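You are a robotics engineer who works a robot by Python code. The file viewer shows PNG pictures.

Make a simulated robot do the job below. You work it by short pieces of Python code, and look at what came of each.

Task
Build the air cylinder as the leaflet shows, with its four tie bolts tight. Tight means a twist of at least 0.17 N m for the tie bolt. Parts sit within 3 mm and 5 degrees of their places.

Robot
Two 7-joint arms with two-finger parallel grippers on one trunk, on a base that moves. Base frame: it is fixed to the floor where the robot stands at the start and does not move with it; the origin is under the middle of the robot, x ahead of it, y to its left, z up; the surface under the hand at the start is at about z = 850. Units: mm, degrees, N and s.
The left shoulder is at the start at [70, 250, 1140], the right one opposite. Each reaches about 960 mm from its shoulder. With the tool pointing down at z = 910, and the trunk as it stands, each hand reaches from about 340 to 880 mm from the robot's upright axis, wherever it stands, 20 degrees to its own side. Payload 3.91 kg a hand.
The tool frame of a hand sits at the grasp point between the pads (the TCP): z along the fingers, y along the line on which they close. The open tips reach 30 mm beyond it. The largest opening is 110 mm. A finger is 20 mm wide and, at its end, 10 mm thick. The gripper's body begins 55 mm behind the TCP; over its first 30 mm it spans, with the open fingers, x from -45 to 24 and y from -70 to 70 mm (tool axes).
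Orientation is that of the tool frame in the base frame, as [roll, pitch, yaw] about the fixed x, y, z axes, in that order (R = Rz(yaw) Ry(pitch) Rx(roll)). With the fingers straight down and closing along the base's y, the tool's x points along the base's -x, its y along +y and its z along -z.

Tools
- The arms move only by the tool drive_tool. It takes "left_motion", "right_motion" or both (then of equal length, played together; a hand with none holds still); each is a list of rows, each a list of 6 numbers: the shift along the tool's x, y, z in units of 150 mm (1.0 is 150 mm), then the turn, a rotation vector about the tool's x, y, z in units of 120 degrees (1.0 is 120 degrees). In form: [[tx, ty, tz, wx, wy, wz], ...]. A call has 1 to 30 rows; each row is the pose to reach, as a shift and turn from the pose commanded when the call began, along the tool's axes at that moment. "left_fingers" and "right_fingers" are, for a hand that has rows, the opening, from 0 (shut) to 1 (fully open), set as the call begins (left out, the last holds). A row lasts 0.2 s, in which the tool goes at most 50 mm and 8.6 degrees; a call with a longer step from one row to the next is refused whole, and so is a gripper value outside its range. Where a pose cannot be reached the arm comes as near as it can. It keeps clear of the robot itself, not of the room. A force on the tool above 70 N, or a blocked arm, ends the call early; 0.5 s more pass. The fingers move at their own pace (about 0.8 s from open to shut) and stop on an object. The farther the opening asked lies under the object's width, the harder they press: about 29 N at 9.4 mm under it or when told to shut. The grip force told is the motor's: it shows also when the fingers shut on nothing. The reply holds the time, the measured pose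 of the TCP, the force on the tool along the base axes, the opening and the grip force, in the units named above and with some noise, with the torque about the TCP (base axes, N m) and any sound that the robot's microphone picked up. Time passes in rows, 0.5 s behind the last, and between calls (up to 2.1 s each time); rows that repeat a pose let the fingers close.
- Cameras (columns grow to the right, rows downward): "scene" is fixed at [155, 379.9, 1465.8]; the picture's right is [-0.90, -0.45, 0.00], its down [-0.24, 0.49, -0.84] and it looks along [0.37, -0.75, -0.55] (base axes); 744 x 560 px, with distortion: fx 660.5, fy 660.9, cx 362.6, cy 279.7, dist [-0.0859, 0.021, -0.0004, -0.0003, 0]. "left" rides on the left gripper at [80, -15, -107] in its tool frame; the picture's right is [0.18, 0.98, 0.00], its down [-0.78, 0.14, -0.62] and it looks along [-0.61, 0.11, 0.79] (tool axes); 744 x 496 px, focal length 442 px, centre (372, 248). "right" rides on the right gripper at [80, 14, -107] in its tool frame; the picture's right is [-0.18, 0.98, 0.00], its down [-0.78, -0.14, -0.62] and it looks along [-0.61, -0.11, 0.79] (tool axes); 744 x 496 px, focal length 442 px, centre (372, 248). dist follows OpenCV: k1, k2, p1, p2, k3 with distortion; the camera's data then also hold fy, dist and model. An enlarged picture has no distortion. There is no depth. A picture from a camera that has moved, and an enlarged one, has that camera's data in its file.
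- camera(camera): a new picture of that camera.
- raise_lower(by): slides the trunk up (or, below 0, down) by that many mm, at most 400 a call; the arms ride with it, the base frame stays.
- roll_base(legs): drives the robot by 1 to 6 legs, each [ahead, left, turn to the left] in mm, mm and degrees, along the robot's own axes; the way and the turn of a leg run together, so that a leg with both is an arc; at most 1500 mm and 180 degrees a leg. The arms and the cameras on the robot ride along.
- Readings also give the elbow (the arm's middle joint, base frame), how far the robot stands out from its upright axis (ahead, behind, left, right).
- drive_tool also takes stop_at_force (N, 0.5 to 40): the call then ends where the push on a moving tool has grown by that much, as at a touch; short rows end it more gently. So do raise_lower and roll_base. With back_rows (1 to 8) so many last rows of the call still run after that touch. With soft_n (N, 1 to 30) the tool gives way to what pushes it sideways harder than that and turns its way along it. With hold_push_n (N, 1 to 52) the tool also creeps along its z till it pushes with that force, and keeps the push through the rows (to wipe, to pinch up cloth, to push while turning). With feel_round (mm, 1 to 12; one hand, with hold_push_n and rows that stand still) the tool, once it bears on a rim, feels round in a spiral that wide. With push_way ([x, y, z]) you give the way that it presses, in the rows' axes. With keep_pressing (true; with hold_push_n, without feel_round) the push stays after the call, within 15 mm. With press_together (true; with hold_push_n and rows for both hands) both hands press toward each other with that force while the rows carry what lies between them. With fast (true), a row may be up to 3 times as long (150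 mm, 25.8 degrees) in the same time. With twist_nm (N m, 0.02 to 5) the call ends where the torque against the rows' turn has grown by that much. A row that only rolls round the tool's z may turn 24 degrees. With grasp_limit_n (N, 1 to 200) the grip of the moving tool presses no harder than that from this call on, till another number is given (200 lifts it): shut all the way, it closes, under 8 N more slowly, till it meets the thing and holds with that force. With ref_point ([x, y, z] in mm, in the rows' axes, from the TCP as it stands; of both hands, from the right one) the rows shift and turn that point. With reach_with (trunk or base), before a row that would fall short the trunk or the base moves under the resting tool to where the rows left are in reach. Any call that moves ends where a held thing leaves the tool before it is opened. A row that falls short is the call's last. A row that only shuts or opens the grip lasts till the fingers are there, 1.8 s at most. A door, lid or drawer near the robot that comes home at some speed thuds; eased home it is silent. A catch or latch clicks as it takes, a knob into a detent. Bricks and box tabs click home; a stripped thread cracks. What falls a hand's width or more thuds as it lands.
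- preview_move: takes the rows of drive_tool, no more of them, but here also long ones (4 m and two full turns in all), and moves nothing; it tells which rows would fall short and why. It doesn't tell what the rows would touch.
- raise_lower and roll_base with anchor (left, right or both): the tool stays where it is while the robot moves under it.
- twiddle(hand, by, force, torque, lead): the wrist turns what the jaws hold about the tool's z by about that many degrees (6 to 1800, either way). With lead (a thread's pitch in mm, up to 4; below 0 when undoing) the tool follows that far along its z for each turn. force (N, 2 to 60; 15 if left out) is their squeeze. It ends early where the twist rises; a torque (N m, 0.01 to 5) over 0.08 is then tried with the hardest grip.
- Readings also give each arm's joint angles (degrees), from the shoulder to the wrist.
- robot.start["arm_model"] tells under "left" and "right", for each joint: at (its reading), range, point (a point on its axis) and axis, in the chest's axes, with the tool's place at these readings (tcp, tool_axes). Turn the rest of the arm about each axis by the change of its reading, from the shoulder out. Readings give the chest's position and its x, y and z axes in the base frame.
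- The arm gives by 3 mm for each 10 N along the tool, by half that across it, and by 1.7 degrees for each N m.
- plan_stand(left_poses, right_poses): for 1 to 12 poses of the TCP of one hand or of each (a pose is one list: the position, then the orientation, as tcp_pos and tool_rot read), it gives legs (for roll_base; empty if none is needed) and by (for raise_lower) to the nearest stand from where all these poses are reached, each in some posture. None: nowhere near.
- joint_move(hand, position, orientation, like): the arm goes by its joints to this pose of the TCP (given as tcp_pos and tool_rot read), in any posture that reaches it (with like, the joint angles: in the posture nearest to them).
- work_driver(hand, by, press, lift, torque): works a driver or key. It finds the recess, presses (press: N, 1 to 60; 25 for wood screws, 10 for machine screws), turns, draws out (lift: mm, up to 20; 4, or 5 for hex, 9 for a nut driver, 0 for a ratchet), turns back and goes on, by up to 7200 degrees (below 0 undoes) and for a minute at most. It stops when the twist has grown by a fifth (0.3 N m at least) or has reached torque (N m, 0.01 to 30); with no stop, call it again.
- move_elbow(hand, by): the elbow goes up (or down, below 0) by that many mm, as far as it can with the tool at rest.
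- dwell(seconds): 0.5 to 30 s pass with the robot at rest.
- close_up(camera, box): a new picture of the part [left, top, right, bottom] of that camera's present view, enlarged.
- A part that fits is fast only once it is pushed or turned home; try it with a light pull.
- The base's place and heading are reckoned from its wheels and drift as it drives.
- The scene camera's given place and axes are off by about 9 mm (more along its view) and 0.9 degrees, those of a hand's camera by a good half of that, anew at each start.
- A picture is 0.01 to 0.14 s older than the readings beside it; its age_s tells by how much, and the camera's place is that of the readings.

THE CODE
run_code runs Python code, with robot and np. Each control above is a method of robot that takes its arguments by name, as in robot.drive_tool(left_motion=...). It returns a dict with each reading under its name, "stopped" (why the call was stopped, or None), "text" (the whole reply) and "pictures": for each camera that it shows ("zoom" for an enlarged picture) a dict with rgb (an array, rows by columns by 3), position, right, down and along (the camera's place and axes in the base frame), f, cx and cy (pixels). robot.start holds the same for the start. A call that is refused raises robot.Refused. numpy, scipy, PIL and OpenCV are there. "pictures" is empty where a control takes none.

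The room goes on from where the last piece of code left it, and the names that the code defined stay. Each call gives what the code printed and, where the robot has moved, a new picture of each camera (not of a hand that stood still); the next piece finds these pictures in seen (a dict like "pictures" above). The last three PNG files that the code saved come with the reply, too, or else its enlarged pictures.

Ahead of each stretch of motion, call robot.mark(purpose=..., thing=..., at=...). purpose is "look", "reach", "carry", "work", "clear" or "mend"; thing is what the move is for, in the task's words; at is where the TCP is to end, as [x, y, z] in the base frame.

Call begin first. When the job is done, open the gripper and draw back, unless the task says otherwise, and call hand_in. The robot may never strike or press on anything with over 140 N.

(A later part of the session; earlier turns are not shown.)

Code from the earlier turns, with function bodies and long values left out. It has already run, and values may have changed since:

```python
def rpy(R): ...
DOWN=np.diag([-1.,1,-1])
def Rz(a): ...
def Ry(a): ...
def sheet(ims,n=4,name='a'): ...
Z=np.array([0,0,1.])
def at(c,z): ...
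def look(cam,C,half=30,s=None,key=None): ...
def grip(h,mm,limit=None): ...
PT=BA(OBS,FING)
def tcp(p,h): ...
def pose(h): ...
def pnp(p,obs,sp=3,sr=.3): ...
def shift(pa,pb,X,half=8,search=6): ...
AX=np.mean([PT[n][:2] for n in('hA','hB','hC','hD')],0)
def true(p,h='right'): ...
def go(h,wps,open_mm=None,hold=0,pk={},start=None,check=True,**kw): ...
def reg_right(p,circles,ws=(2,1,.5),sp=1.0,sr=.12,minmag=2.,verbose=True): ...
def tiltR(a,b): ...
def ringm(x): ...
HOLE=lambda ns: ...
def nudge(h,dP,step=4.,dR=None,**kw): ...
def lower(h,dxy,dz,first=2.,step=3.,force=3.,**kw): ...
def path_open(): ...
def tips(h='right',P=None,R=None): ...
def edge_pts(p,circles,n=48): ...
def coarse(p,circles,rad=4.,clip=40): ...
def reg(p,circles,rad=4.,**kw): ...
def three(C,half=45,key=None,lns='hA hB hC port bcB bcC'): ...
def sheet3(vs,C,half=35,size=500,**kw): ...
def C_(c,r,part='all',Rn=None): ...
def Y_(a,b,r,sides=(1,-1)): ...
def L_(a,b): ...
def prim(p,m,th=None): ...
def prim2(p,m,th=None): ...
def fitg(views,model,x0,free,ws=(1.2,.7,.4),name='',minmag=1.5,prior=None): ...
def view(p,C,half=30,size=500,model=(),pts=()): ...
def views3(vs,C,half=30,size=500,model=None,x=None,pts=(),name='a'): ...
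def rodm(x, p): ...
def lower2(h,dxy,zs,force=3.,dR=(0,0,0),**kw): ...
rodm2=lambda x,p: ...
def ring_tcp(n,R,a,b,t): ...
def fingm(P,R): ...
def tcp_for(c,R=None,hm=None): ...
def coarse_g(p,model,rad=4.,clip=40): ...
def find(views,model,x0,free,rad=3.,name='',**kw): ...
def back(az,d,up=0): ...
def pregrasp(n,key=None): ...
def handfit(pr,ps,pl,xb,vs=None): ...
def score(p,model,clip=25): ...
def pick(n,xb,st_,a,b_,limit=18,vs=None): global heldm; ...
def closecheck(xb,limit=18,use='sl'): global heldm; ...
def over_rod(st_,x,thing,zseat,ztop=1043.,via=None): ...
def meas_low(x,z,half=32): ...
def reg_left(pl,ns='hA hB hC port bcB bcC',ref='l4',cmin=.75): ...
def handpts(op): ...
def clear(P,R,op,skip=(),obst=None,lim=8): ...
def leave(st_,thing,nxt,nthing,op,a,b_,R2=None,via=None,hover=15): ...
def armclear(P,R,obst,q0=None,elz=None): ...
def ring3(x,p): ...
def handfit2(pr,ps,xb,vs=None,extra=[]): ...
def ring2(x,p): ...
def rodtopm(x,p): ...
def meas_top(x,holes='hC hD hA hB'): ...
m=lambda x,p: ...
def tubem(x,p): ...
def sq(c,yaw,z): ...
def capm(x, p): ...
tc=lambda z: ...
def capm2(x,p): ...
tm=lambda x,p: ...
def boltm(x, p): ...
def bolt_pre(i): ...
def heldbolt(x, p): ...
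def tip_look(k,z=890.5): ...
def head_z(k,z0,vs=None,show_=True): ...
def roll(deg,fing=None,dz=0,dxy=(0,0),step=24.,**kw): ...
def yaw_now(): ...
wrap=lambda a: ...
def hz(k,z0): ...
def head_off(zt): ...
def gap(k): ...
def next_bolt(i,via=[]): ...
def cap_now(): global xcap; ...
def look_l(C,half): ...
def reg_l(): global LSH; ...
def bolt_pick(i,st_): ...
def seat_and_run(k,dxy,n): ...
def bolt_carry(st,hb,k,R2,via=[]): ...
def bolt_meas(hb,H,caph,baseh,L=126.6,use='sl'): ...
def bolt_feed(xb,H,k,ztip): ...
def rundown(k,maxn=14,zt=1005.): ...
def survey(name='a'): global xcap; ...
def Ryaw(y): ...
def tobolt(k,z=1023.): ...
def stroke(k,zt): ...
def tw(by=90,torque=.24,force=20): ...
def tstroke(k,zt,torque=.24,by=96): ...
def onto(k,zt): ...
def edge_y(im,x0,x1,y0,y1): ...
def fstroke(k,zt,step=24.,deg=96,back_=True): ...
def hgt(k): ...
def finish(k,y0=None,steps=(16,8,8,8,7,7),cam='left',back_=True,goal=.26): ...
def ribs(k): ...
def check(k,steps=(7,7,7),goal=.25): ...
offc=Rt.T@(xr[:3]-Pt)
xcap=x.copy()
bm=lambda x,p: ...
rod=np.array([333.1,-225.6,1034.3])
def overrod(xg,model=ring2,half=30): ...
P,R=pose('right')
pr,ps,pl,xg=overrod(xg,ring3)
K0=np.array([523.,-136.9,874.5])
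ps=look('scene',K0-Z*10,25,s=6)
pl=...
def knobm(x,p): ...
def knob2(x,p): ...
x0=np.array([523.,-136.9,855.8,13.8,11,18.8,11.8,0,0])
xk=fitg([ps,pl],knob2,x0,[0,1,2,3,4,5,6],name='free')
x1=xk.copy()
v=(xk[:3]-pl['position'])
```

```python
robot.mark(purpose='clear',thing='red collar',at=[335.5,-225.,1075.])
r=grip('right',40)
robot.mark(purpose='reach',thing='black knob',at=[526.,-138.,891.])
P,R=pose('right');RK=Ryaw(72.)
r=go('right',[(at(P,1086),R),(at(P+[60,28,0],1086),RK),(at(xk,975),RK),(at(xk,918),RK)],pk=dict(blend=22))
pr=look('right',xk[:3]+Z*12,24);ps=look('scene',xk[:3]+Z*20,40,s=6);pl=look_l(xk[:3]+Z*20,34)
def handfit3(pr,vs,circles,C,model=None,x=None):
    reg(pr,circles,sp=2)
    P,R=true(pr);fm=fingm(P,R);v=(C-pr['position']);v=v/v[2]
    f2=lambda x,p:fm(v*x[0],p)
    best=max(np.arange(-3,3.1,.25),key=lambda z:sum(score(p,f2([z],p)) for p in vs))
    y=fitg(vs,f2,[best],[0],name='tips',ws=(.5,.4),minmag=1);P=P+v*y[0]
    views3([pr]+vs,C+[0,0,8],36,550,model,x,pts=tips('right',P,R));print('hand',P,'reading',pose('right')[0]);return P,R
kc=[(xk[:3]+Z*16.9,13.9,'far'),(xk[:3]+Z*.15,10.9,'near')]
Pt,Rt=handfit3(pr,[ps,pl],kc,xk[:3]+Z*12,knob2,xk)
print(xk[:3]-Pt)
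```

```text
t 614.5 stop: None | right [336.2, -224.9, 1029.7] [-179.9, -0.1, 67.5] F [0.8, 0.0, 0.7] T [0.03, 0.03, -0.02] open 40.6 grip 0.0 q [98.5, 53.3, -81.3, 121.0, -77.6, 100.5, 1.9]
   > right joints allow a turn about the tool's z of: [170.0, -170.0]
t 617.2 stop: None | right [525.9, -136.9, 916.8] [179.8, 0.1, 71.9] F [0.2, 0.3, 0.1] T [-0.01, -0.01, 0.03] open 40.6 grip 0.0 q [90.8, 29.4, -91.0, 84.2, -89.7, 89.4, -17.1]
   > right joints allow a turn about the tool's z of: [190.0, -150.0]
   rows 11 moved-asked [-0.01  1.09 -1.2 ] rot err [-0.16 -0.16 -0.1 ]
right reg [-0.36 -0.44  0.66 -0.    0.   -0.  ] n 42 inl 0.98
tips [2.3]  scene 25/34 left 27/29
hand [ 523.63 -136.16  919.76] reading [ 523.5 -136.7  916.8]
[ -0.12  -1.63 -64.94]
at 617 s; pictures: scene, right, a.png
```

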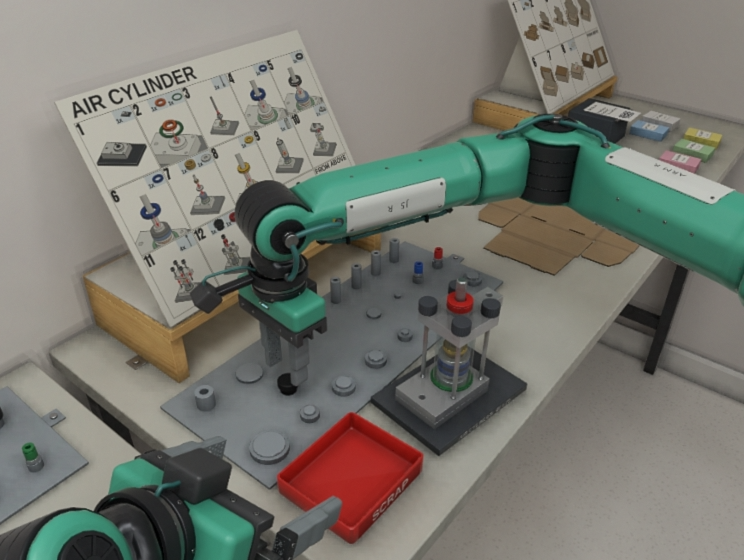

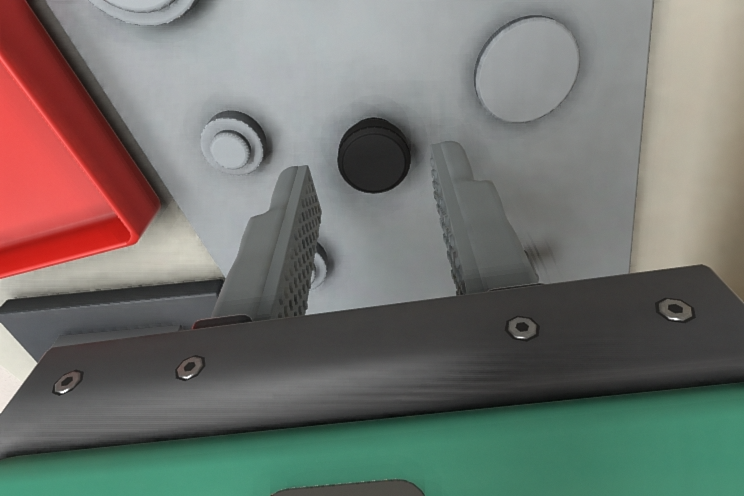

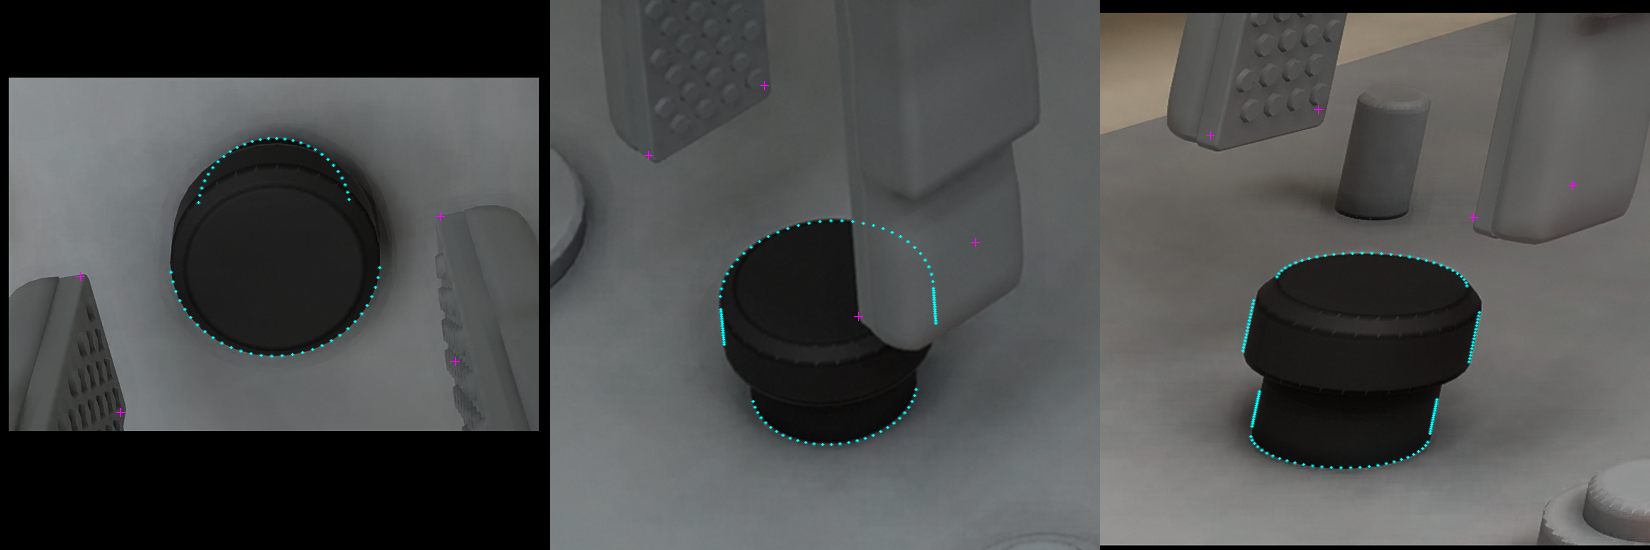

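```python
P,R=pose('right');d=np.array([.15,-.9,-27.3])
r=go('right',[(P+[d[0],d[1],-6],R),(P+d,R)],pk=dict(acc=7,blend=4),stop_at_force=6.)
r=grip('right',0,200)
pr=look('right',xk[:3]+Z*12,24);ps=look('scene',xk[:3]+Z*15,35,s=6);pl=look_l(xk[:3]+Z*15,30)
xk1=fitg([ps,pl],knob2,xk,[0,1],name='knob')
kc=[(xk1[:3]+Z*16.9,13.9,'far'),(xk1[:3]+Z*9.7,13.9,'near')]
Pt,Rt=handfit3(pr,[ps,pl],kc,xk1[:3]+Z*8,knob2,xk1)
print(xk1[:3]-Pt)
```

```text
t 618.7 stop: None | right [525.6, -138.8, 891.1] [179.8, 0.1, 71.9] F [0.5, 0.8, -1.3] T [-0.01, -0.04, 0.01] open 40.6 grip 0.1 q [88.7, 29.6, -91.9, 84.2, -91.3, 87.3, -17.1]
   > right joints allow a turn about the tool's z of: [190.0, -150.0]
   rows 4 moved-asked [-0.45 -1.    1.6 ] rot err [-0.  0.  0.]
t 619.3 stop: None | right [525.8, -138.9, 891.1] [179.8, 0.2, 71.9] F [0.2, -0.3, -0.3] T [-0.01, 0.0, -0.02] open 26.1 grip 28.8 q [88.7, 29.5, -91.9, 84.1, -91.2, 87.4, -17.2]
   > right joints allow a turn about the tool's z of: [190.0, -150.0]
knob [ 523.47 -137.86  854.82   13.91   10.88   18.93   11.75    0.      0.  ]  scene 43/55 left 76/79
right reg [-0.42 -0.05 -0.53  0.    0.   -0.  ] n 42 inl 0.95
tips [1.44]  scene 26/26 left 30/32
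hand [ 523.34 -138.05  892.01] reading [ 523.4 -138.7  891.1]
[  0.13   0.19 -37.19]
at 619 s; pictures: scene, right, a.png
```

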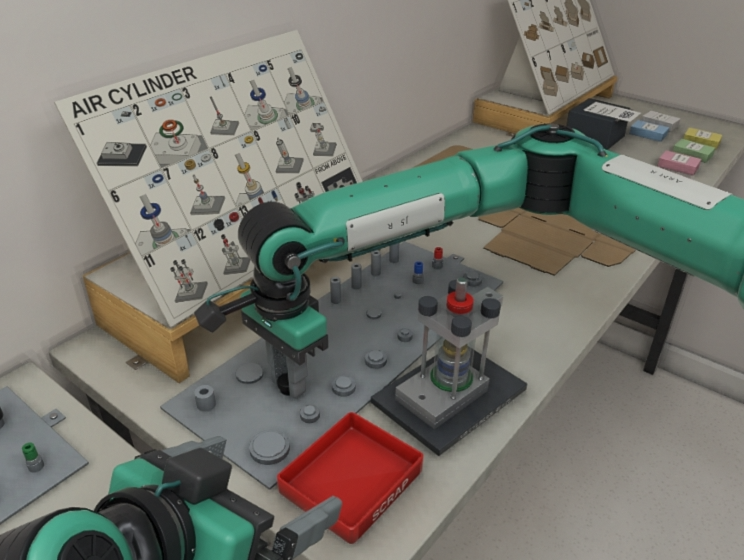

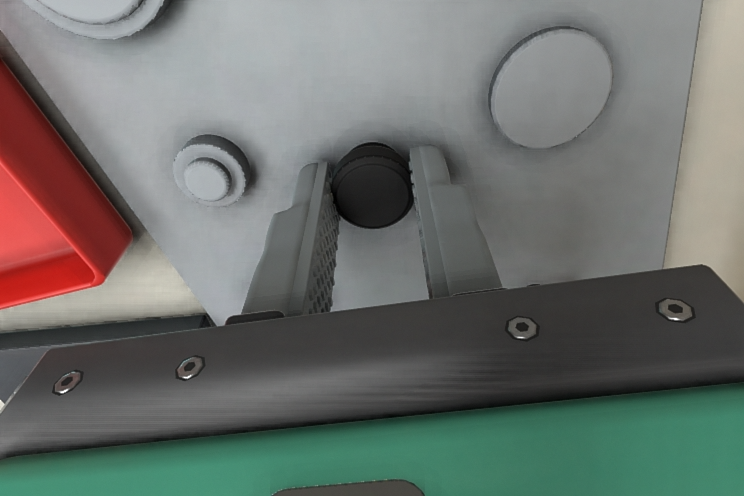

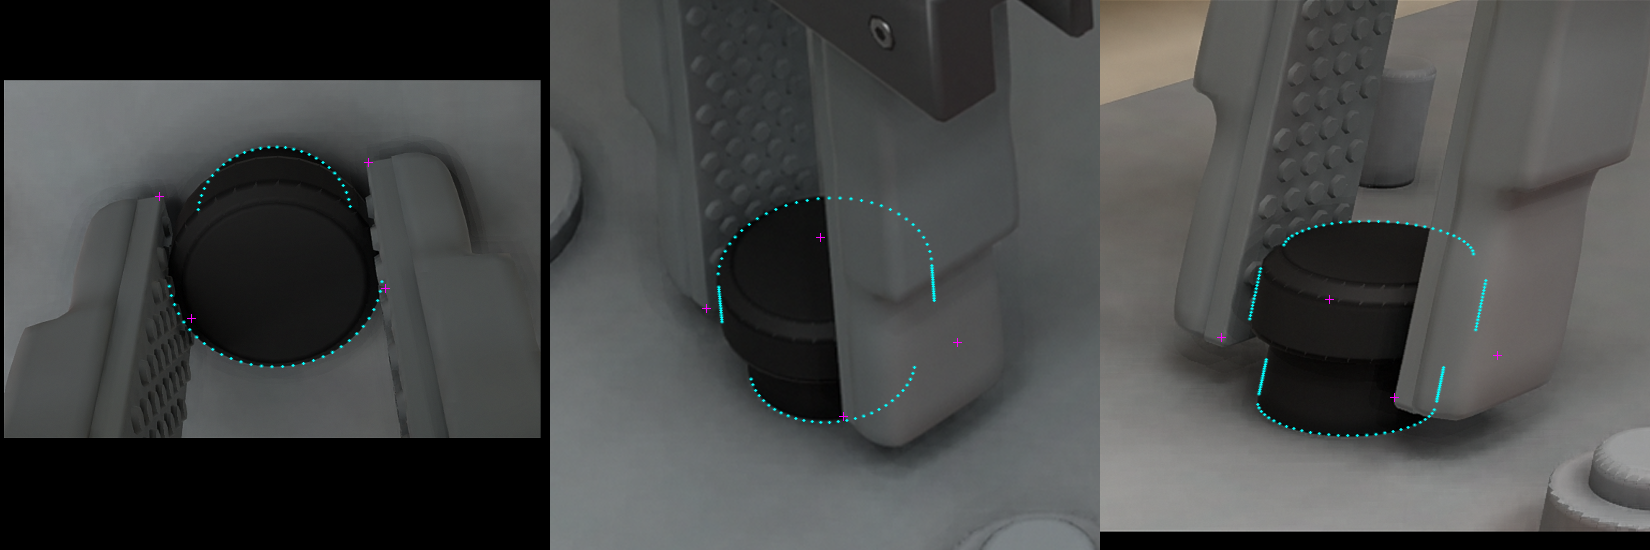

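```python
offk=Rt.T@(xk1[:3]-Pt)
tgt=at(rod,1034.3+4)-RK@offk
robot.mark(purpose='carry',thing='black knob',at=[float(tgt[0]+2.4),float(tgt[1]),1060.])
P,R=pose('right')
r=go('right',[(at(P,915),R),(at(P,990),RK),(at(tgt+[60,28,0],1092),RK),(at(tgt,1092),RK),(tgt,RK)],pk=dict(blend=22))
P,R=pose('right');xg=xk1.copy();xg[:3]=P+R@offk
C=xg[:3]+Z*4
pr=look('right',C,30);ps=look('scene',C,36,s=6);pl=look_l(C,36)
def knob3(x,p):
    b=x[:3];Rn=tiltR(x[7],x[8]);u=Rn[:,2]
    if p['cam']=='left': return [Y_(b+u*.8,b+u*5,x[4]),C_(b+u*.15,x[4],'far',Rn),C_(b+u*x[5],x[6],'near',Rn)]
    return knob2(x,p)
xg=find([ps,pl],knob3,xg,[0,1,2],rad=3,name='knob')
xrod=find([ps,pl],rodtopm,rod,[0,2],rad=1.5,name='rod')
sheet([view(p,C,26,600,(knob3(xg,p)+rodtopm(xrod,p)) if p is not pr else ()) for p in(pr,ps,pl)],3)
```

```text
t 622.1 stop: None | right [335.0, -228.2, 1074.9] [179.8, 0.2, 71.9] F [-0.1, 0.0, -0.4] T [0.01, 0.02, 0.01] open 26.1 grip 29.1 q [105.4, 52.5, -82.0, 118.5, -72.1, 103.0, -3.2]
   > right joints allow a turn about the tool's z of: [180.0, -170.0]
   rows 11 moved-asked [-0.45 -2.05 -0.59] rot err [-0.25 -0.13 -0.1 ]
knob [ 333.15 -227.05 1038.23   13.91   10.88   18.93   11.75    0.      0.  ]  scene 33/56 left 90/91
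rod [ 333.25 -225.6  1034.09]  scene 21/23 left 54/55
at 622 s; pictures: scene, right, a.png
```

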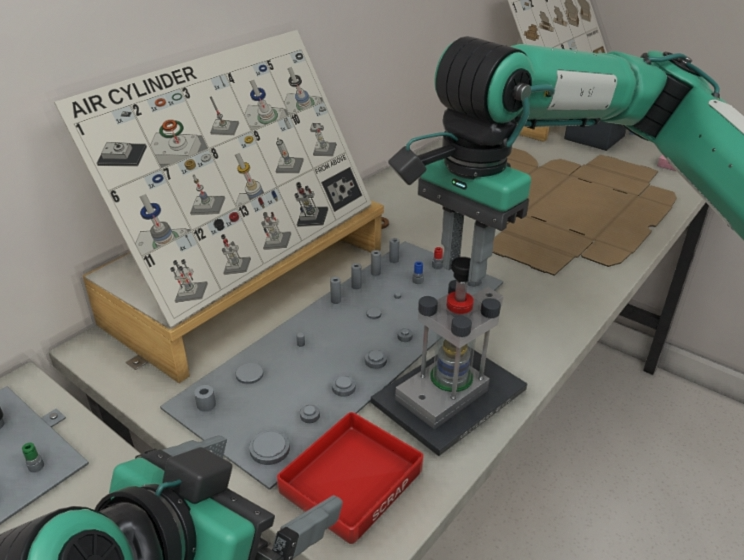

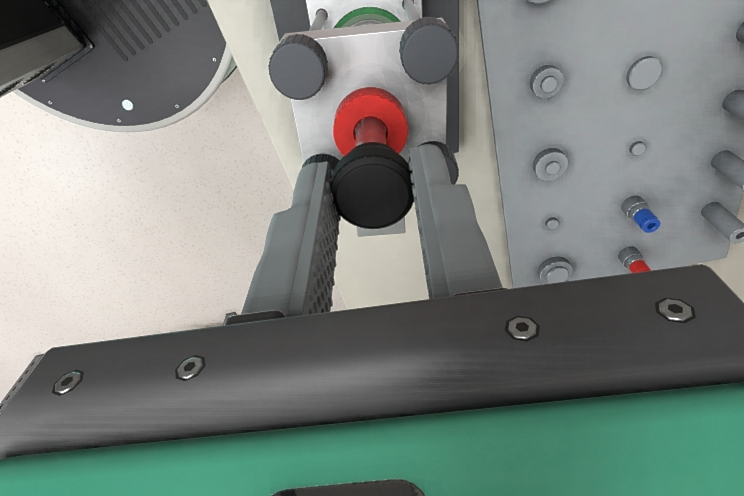

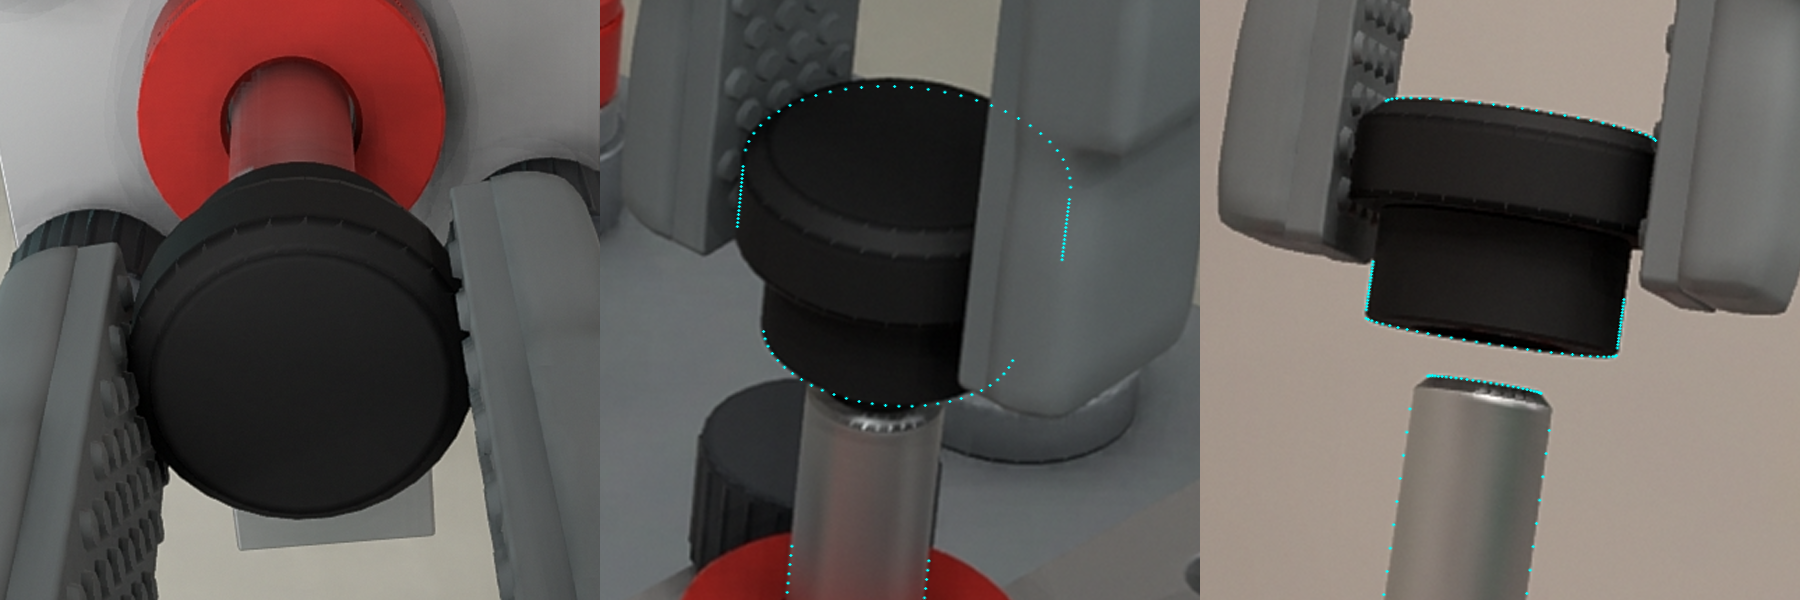

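```python
cc=np.array([333.16,-225.46,1008.06])
pr2=look('right',cc+Z*12,32)
reg(pr2,[(cc-Z*.2,15.22,'far'),(cc-Z*10.8,15.22,'near'),(at(PT['hA'],1002.6),11.1,'far'),(at(PT['hB'],1002.7),11.1,'far')],sp=2)
P,R=true(pr2);kb=P+R@offk;v=kb-pr2['position'];kb2=kb+v*(xg[2]-kb[2])/v[2]
print('by right cam',kb,kb2)
xg2=fitg([ps,pl],lambda x,p:knob3(x,p) if p['cam']=='left' else knob2(x,p)[:2]+[C_(x[:3]+Z*x[5],x[6],[*range(-130,-20,5)])],xg,[0,1,2],name='knob')
xg3=fitg([pr2,pl],lambda x,p:knob3(x,p) if p['cam']=='left' else [C_(x[:3]+Z*16.9,13.9,'far'),C_(x[:3]+Z*.15,10.9,'near')],xg,[0,1,2],name='knob r+l')
sheet([view(pr2,cc+Z*12,32,700,[C_(cc-Z*.2,15.22,'all'),C_(at(PT['hA'],1002.6),11.1,'all'),C_(at(PT['hB'],1002.7),11.1,'all')]),view(ps,C,26,700,knob2(xg2,ps))],2)
```

```text
right reg [-0.08  0.46  0.03  0.    0.02  0.04] n 77 inl 0.84
by right cam [ 332.65 -227.34 1037.74] [ 332.76 -227.12 1038.23]
knob [ 333.14 -227.2  1038.24   13.91   10.88   18.93   11.75    0.      0.  ]  scene 42/62 left 90/91
knob r+l [ 333.07 -227.11 1038.22   13.91   10.88   18.93   11.75    0.      0.  ]  right 33/42 left 90/91
at 622 s; pictures: a.png
```

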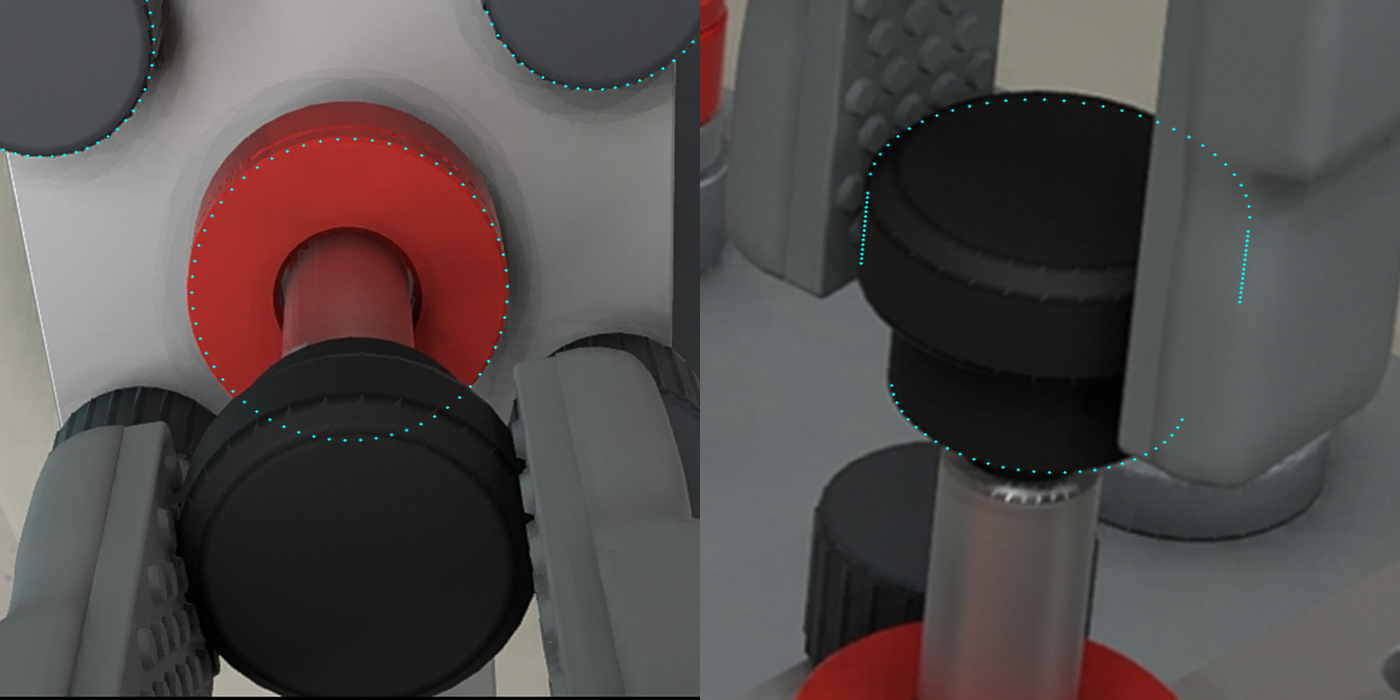

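```python
r=lower2('right',[0.1,1.65],[1,3,5,7,10,13,15,17,19,21],force=8.,soft_n=3)
def knobnow():
    P,R=pose('right');xg=xk1.copy();xg[:3]=P+R@offk;C=xg[:3]+Z*4
    pr=look('right',C,30);ps=look('scene',C,36,s=6);pl=look_l(C,36)
    xg=find([ps,pl],knob3,xg,[0,1,2],rad=3,name='knob')
    sheet([view(p,C,26,600,(knob3(xg,p)) if p is not pr else ()) for p in(pr,ps,pl)],3);return xg
xg=knobnow()
```

```text
t 624.4 stop: stopped in row 9 (right hand): the force on the tool changed by as much as was asked; the commanded pose now lies on the row's line, as far along as the tool got | right [334.1, -225.2, 1060.5] [179.9, 0.2, 71.9] F [0.4, -0.7, -0.2] T [-0.04, 0.01, 0.0] open 26.1 grip 29.0 q [103.9, 52.7, -82.4, 119.3, -73.5, 101.9, -2.9]
   > right joints allow a turn about the tool's z of: [180.0, -170.0]
   > heard: snap
   > stopped in row 9 (right hand): the force on the tool changed by as much as was asked; the commanded pose now lies on the row's line, as far along as the tool got
   moved [ -0.9   3.  -14.4] asked [0.1, 1.65] -21
knob [ 333.17 -225.19 1024.5    13.91   10.88   18.93   11.75    0.      0.  ]  scene 25/56 left 80/91
at 624 s; pictures: scene, right, a.png
```

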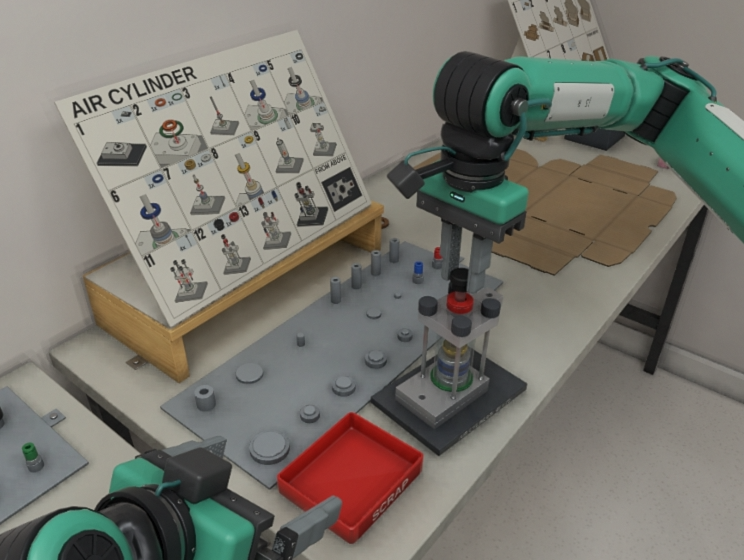

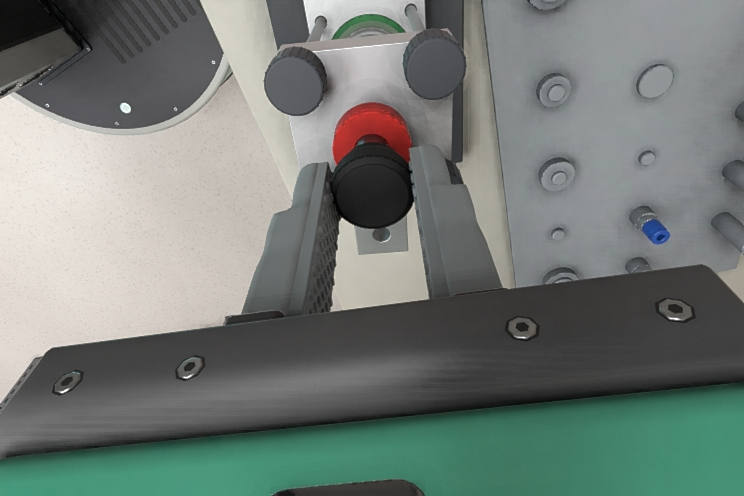

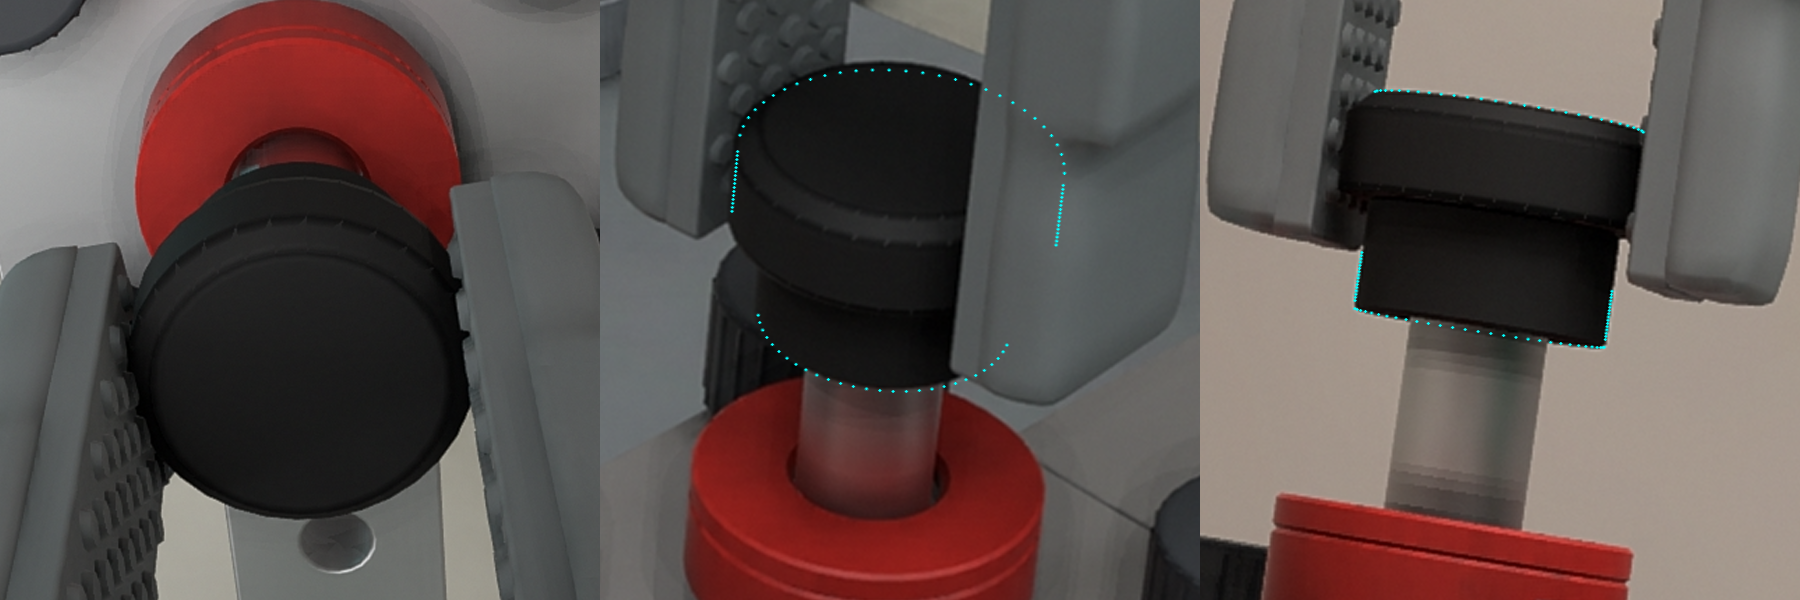

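```python
FB=np.array([473.4,-448.9,886.4]);FR=np.array([461.4,-504.8,886.3])
VW={}
for n,F in(('b',FB),('r',FR)):
    VW[n]=[look('scene',F-Z*15,22,s=6),look_l(F-Z*15,22),look('right',F-Z*15,22)]
sheet([view(p,F-Z*15,22,560,[C_(F,6.5,'all')]) for n,F in(('b',FB),('r',FR)) for p in VW[n]],3)
```

```text
at 624 s; pictures: a.png
```

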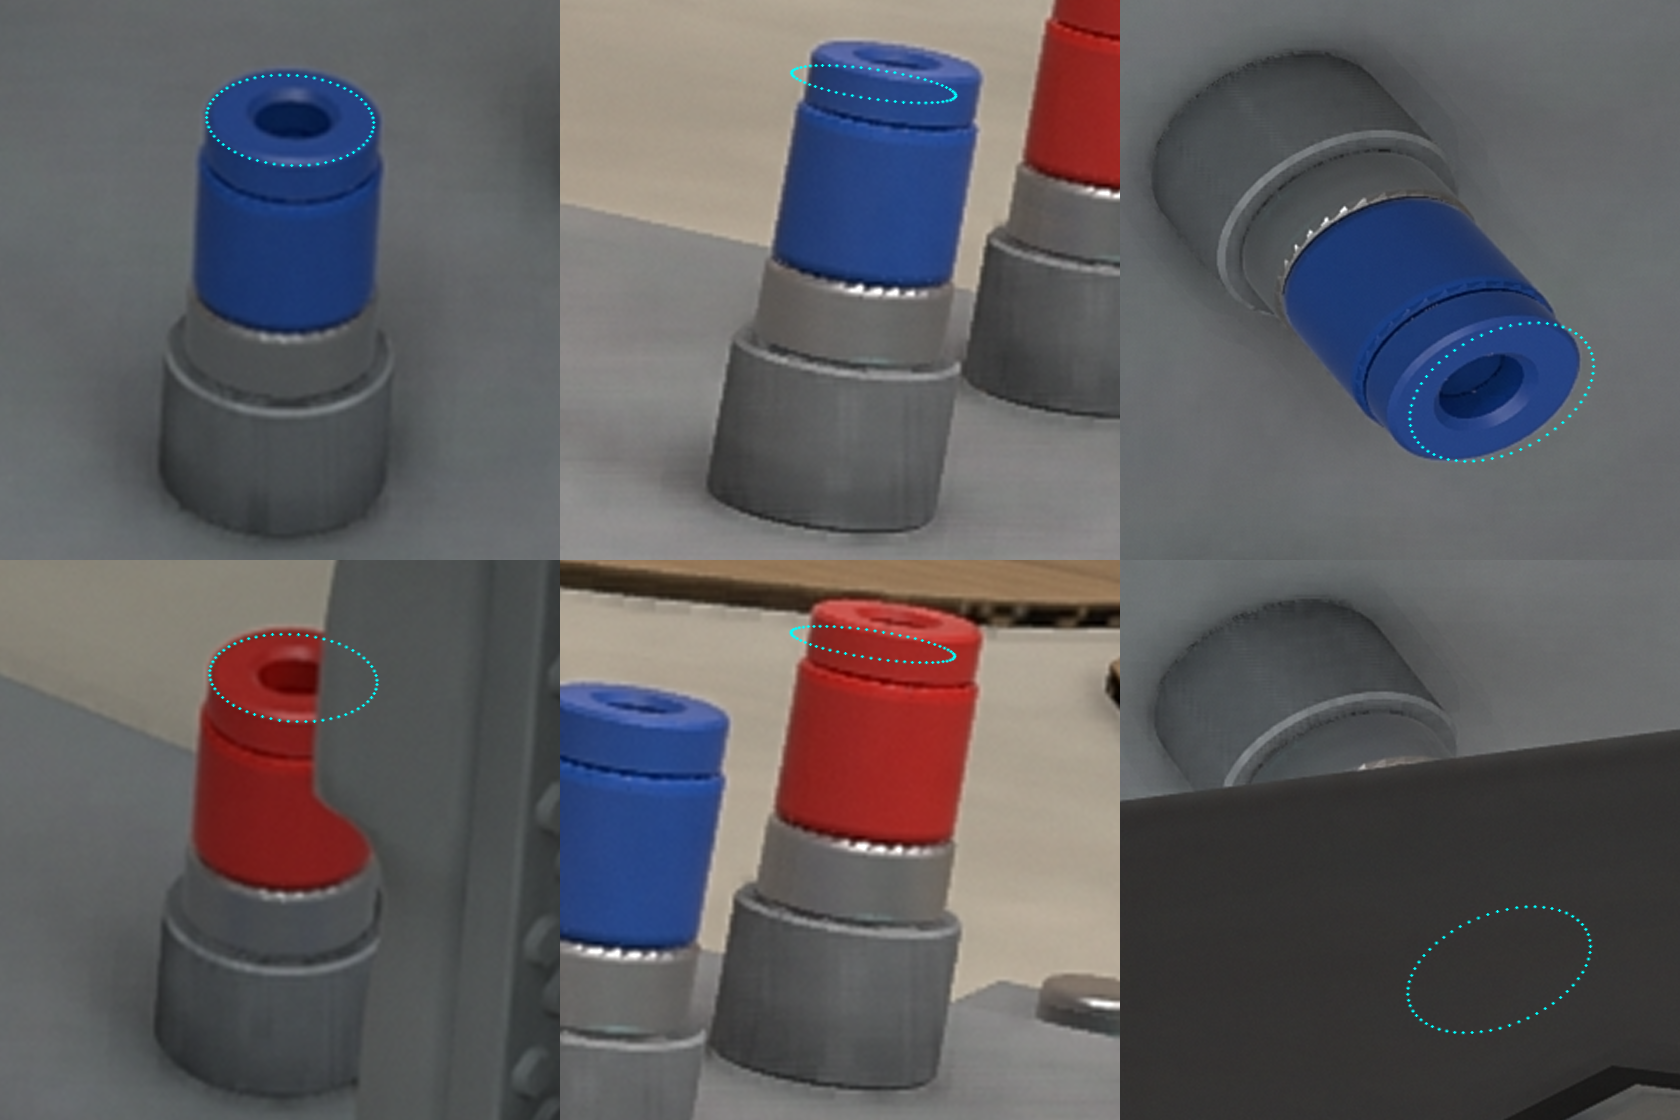

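```python
def fitm(x,p,holder=True):
    # x: top centre, r top, r body, r collar, depth of collar's underside, r holder, depth of the holder's foot
    c=x[:3];up=p['position'][2]>c[2]
    m=[C_(c-Z*.3,x[3],'far' if up else 'near'),Y_(c-Z*5,c-Z*14.5,x[4]),Y_(c-Z*17,c-Z*21,x[5])]
    if holder: m+=[Y_(c-Z*(x[6]+1),c-Z*(x[8]-1),x[7]),C_(c-Z*x[8],x[7],'near')]
    return m
x0=np.array(list(FB+[-.3,0,.5])+[6.7,7.1,7.5,22.5,9.,34.])
xb_=find([VW['b'][0],VW['b'][2]],fitm,x0,[0,1,2,3,4,5,7,8],rad=2.5,name='blue')
xl=find([VW['b'][1]],fitm,xb_,[0,2],rad=3,name='blue left');xl=fitg([VW['b'][1]],fitm,xl,[0,2,3,4,5,7,8],name='blue left')
x1=xb_.copy();x1[:3]+=FR-FB
xr_=find([VW['r'][0]],fitm,x1,[0,1],rad=2,name='red')
sheet([view(p,xb_[:3]-Z*15,22,560,fitm(x,p)) for p,x in zip(VW['b'],(xb_,xl,xb_))]+[view(VW['r'][0],xr_[:3]-Z*15,22,560,fitm(xr_,VW['r'][0]))],4)
ps=look('scene',at([313,-276],989),20,s=6)
print('ear hole',sq(xcap,xcap[3],xcap[2])['E'])
```

```text
blue [ 470.91 -444.    890.51    6.62    7.05    7.48   22.5     8.84   34.03]  scene 67/149 right 133/148
blue left [ 471.24 -444.    889.58    6.62    7.05    7.48   22.5     8.84   34.03]  left 152/153
blue left [ 471.24 -444.    889.61    6.38    7.04    7.38   22.5     8.91   33.99]  left 153/154
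red [ 459.36 -499.5   890.41    6.62    7.05    7.48   22.5     8.84   34.03]  scene 82/106
ear hole [ 312.01 -275.56  988.63]
at 624 s; pictures: none, as the robot has not moved
```

```python
x0=np.array([472.6,-448.0,887.2,6.55,7.05,7.45,22.5,8.87,34.])
xb_=find([VW['b'][0]],fitm,x0,[0,1],rad=2.5,name='blue')
x1=xb_.copy();x1[:3]+=FR-FB
xr_=find([VW['r'][0]],fitm,x1,[0,1],rad=2,name='red')
E=sq(xcap,xcap[3],xcap[2])['E']
xe=find([ps],lambda x,p:[C_(x[:3],4.4,'all')],E,[0,1],rad=1.5,name='ear hole')
sheet([view(VW['b'][0],xb_[:3]-Z*15,22,500,fitm(xb_,VW['b'][0])),view(VW['r'][0],xr_[:3]-Z*15,22,500,fitm(xr_,VW['r'][0])),view(ps,xe,14,500,[C_(xe,4.4,'all')])],3,'c')
# obstacles of the assembly
ASM={'knob':(AX,14.,1043.6,1024.),'collar':(AX,15.3,1008.1,989.),'tube':(AX,25.,975.,885.)}
for k in 'ABCD':
    ASM['head'+k]=(PT['h'+k],11.3,1003.,989.);ASM['bolt'+k]=(PT['h'+k],3.,989.,885.)
def capclear(P,R,op):
    X=P+handpts(op)@R.T;s=sq(xcap,xcap[3],0);q=X-at(xcap,0);a=q@s['u'];b=q@s['v'];z=X[:,2]
    def bx(a0,a1,b0,b1,z0,z1):
        D=np.stack([np.maximum(a0-a,a-a1),np.maximum(b0-b,b-b1),np.maximum(z0-z,z-z1)],1)
        return round(float(np.where((D>0).any(1),np.linalg.norm(D.clip(0),axis=1),D.max(1)).min()),1)
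    return dict(cap=bx(-34,34,-34,34,972.5,989),ear=bx(-70,-34,-15,15,972.5,989),base=bx(-40,70,-40,40,860,885.2))
def Rlean(th,az=68.7): return Rz(az)@Ry(th)@Rz(180)@DOWN
print(rpy(Rlean(0)),rpy(Rlean(25)),Rlean(25).round(2))
for th in (20,25,28):
    R=Rlean(th);mid=at(PT['port'],885.2+22.5-9.);P=mid-R@np.array([0,0,23.])
    print(th,P,capclear(P,R,26),clear(P,R,26,obst=ASM,lim=20))
    P2_=P+Z*16;print('   above',capclear(P2_,R,14),clear(P2_,R,14,obst=ASM,lim=20))
    Pp=xb_[:3]-Z*9-R@np.array([0,0,23.]);print('   pick',Pp,clear(Pp,R,30,skip=('bluefit','red','knob'),lim=25))
R=Ryaw(67.5);P=at(xe,988.7+22.5-15+30.3);print('red',capclear(P,R,26),clear(P,R,26,obst=ASM,lim=20))
```

```text
blue [ 473.09 -448.7   887.2     6.55    7.05    7.45   22.5     8.87   34.  ]  scene 104/149
red [ 461.17 -504.61  887.1     6.55    7.05    7.45   22.5     8.87   34.  ]  scene 82/106
ear hole [ 311.99 -275.16  988.63]  scene 58/60
[180.    0.   68.7] [180.   25.   68.7] [[ 0.33  0.93 -0.15]
 [ 0.84 -0.36 -0.39]
 [-0.42  0.   -0.91]]
20 [ 355.78 -167.6   920.31] {'cap': 6.7, 'ear': 74.3, 'base': 3.2} {'tube': 19.2, 'headA': 2.9, 'boltA': 11.6, 'headB': 2.9, 'boltB': 11.6}
   above {'cap': 20.0, 'ear': 76.7, 'base': 19.2} {'tube': 17.8, 'headA': 5.9, 'boltA': 15.0, 'headB': 5.8, 'boltB': 15.0}
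   pick [ 475.95 -441.37  899.81] {}
25 [ 356.46 -165.87  919.55] {'cap': 14.7, 'ear': 82.6, 'base': 2.7} {'tube': 19.0, 'headA': 11.1, 'boltA': 13.0, 'headB': 11.0, 'boltB': 13.0}
   above {'cap': 24.5, 'ear': 84.9, 'base': 18.7} {'tube': 17.6, 'headA': 12.6, 'boltA': 14.8, 'headB': 12.5, 'boltB': 14.8}
   pick [ 476.62 -439.64  899.05] {}
28 [ 356.85 -164.87  919.01] {'cap': 19.5, 'ear': 87.5, 'base': 2.4} {'tube': 18.9, 'headA': 16.0, 'boltA': 12.9, 'headB': 16.0, 'boltB': 12.9}
   above {'cap': 27.7, 'ear': 89.7, 'base': 18.4} {'tube': 17.5, 'headA': 17.1, 'boltA': 14.7, 'headB': 17.1, 'boltB': 14.7}
   pick [ 477.01 -438.64  898.51] {}
red {'cap': 11.8, 'ear': 7.2, 'base': 111.1} {'headC': 6.2, 'boltC': 16.2, 'headD': 7.6, 'boltD': 17.4}
at 624 s; pictures: c.png
```

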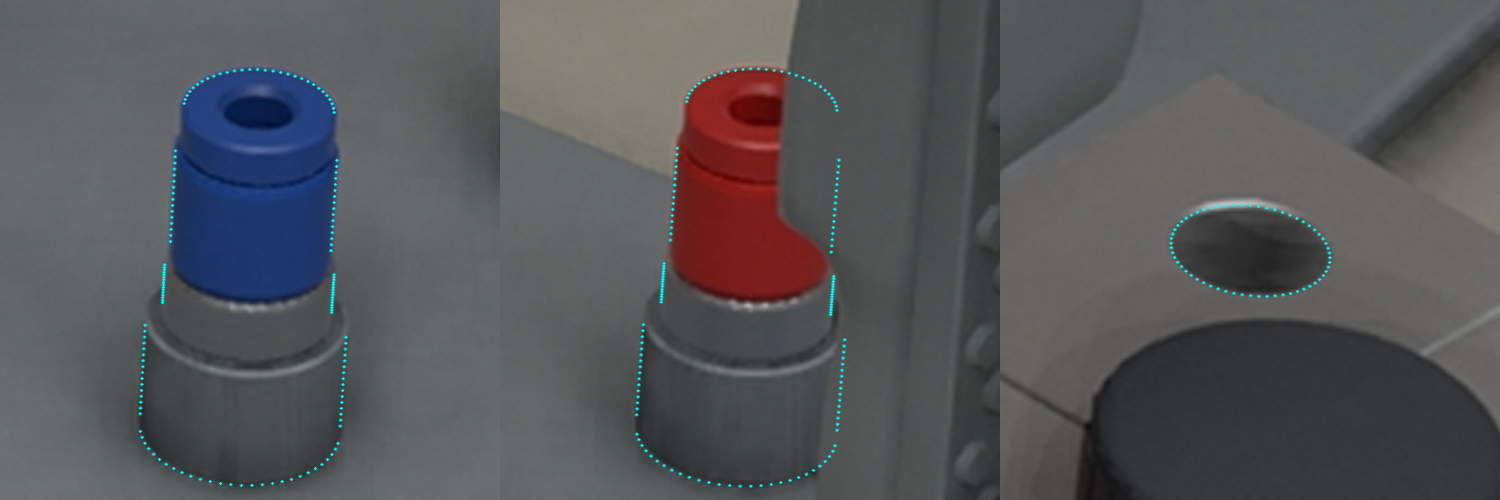

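```python
robot.mark(purpose='clear',thing='black knob',at=[335.,-225.,1085.])
r=grip('right',35)
robot.mark(purpose='reach',thing='red fitting',at=[463.6,-504.6,902.5])
P,R=pose('right');RF=Ryaw(68.)
r=go('right',[(at(P,1092),R),(at(P+[40,-85,0],1088),RF),(at(xr_,975),RF),(at(xr_,930),RF)],pk=dict(blend=22))
def fitcirc(x): return [(x[:3]-Z*.3,x[3],'far'),(x[:3]-Z*x[8],x[7],'near')]
pr=look('right',xr_[:3]-Z*12,28);ps=look('scene',xr_[:3],40,s=6)
xr_=find([ps],fitm,xr_,[0,1],rad=1.5,name='red')
Pt,Rt=handfit3(pr,[ps],fitcirc(xr_),xr_[:3]-Z*8,fitm,xr_)
print(xr_[:3]-Pt)
```

```text
t 625.0 stop: None | right [334.6, -225.0, 1060.9] [179.9, 0.2, 71.9] F [-1.3, 0.6, -0.9] T [0.02, 0.03, 0.0] open 35.4 grip 0.0 q [104.0, 52.6, -82.5, 119.4, -73.5, 102.0, -2.8]
   > right joints allow a turn about the tool's z of: [180.0, -170.0]
t 628.5 stop: None | right [466.1, -505.6, 930.1] [179.7, -0.1, 68.1] F [0.3, 0.6, 0.3] T [0.01, 0.04, 0.03] open 35.4 grip 0.0 q [91.8, 67.4, -89.5, 87.1, -89.6, 91.8, -48.3]
   > right joints allow a turn about the tool's z of: [220.0, -120.0]
   rows 12 moved-asked [ 2.53 -0.79  0.1 ] rot err [-0.02 -0.32  0.1 ]
red [ 461.12 -504.52  887.1     6.55    7.05    7.45   22.5     8.87   34.  ]  scene 110/142
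right reg [-0.55 -1.68 -2.64 -0.03  0.01  0.  ] n 46 inl 1.0
tips [0.75]  scene 24/48
hand [ 463.34 -506.78  928.21] reading [ 463.7 -505.4  930.1]
[ -2.22   2.27 -41.11]
at 628 s; pictures: scene, right, a.png
```

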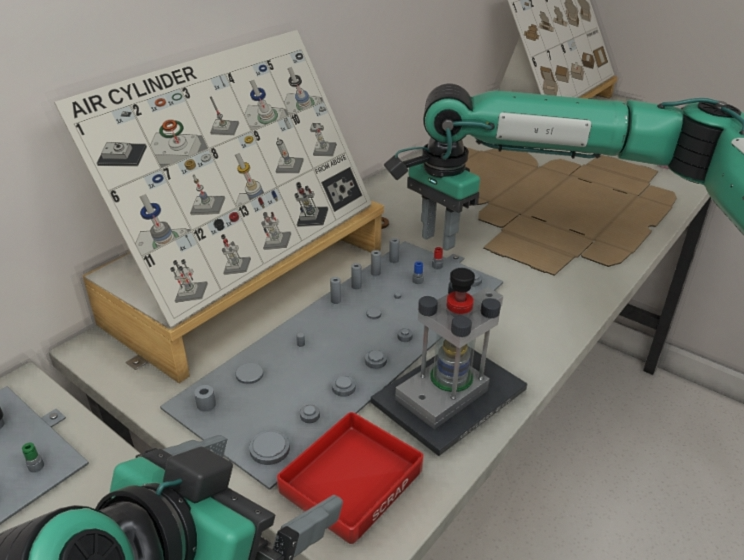

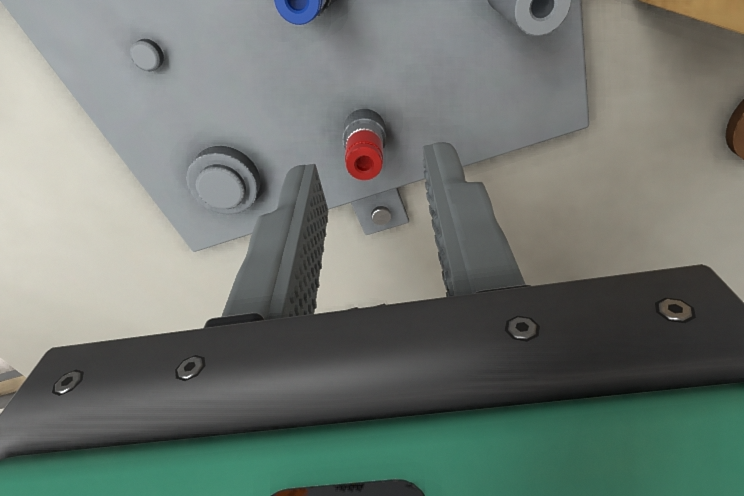

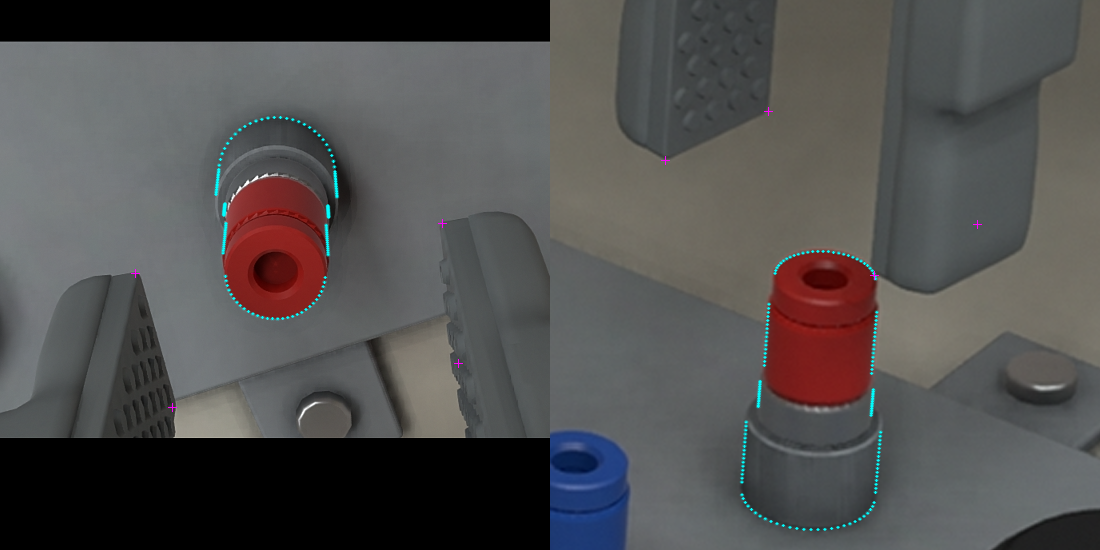

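```python
P,R=pose('right');d=np.array([-2.2,2.3,-25.2])
r=go('right',[(P+[d[0],d[1],-6],RF),(P+d,RF)],open_mm=26,pk=dict(acc=7,blend=4),stop_at_force=6.)
pr=look('right',xr_[:3]-Z*12,28);ps=look('scene',xr_[:3]-Z*5,40,s=6)
Pt,Rt=handfit3(pr,[ps],fitcirc(xr_),xr_[:3]-Z*12,fitm,xr_)
print(xr_[:3]-Pt,Rt.T@(xr_[:3]-Pt))
```

```text
t 630.1 stop: None | right [461.9, -503.7, 905.2] [179.8, -0.1, 68.1] F [0.6, -0.9, 0.7] T [-0.02, 0.01, -0.03] open 26.0 grip 0.0 q [89.4, 67.8, -90.0, 88.0, -90.4, 89.1, -47.9]
   > right joints allow a turn about the tool's z of: [220.0, -120.0]
   rows 4 moved-asked [-2.  -0.4  0.3] rot err [ 0.02 -0.22  0.1 ]
right reg [ 0.3  -1.64 -2.58 -0.02  0.   -0.  ] n 47 inl 0.98
tips [1.55]  scene 32/47
hand [ 460.23 -504.42  904.17] reading [ 459.5 -503.5  905.2]
[  0.89  -0.1  -17.07] [ 0.21  0.81 17.08]
at 630 s; pictures: scene, right, a.png
```

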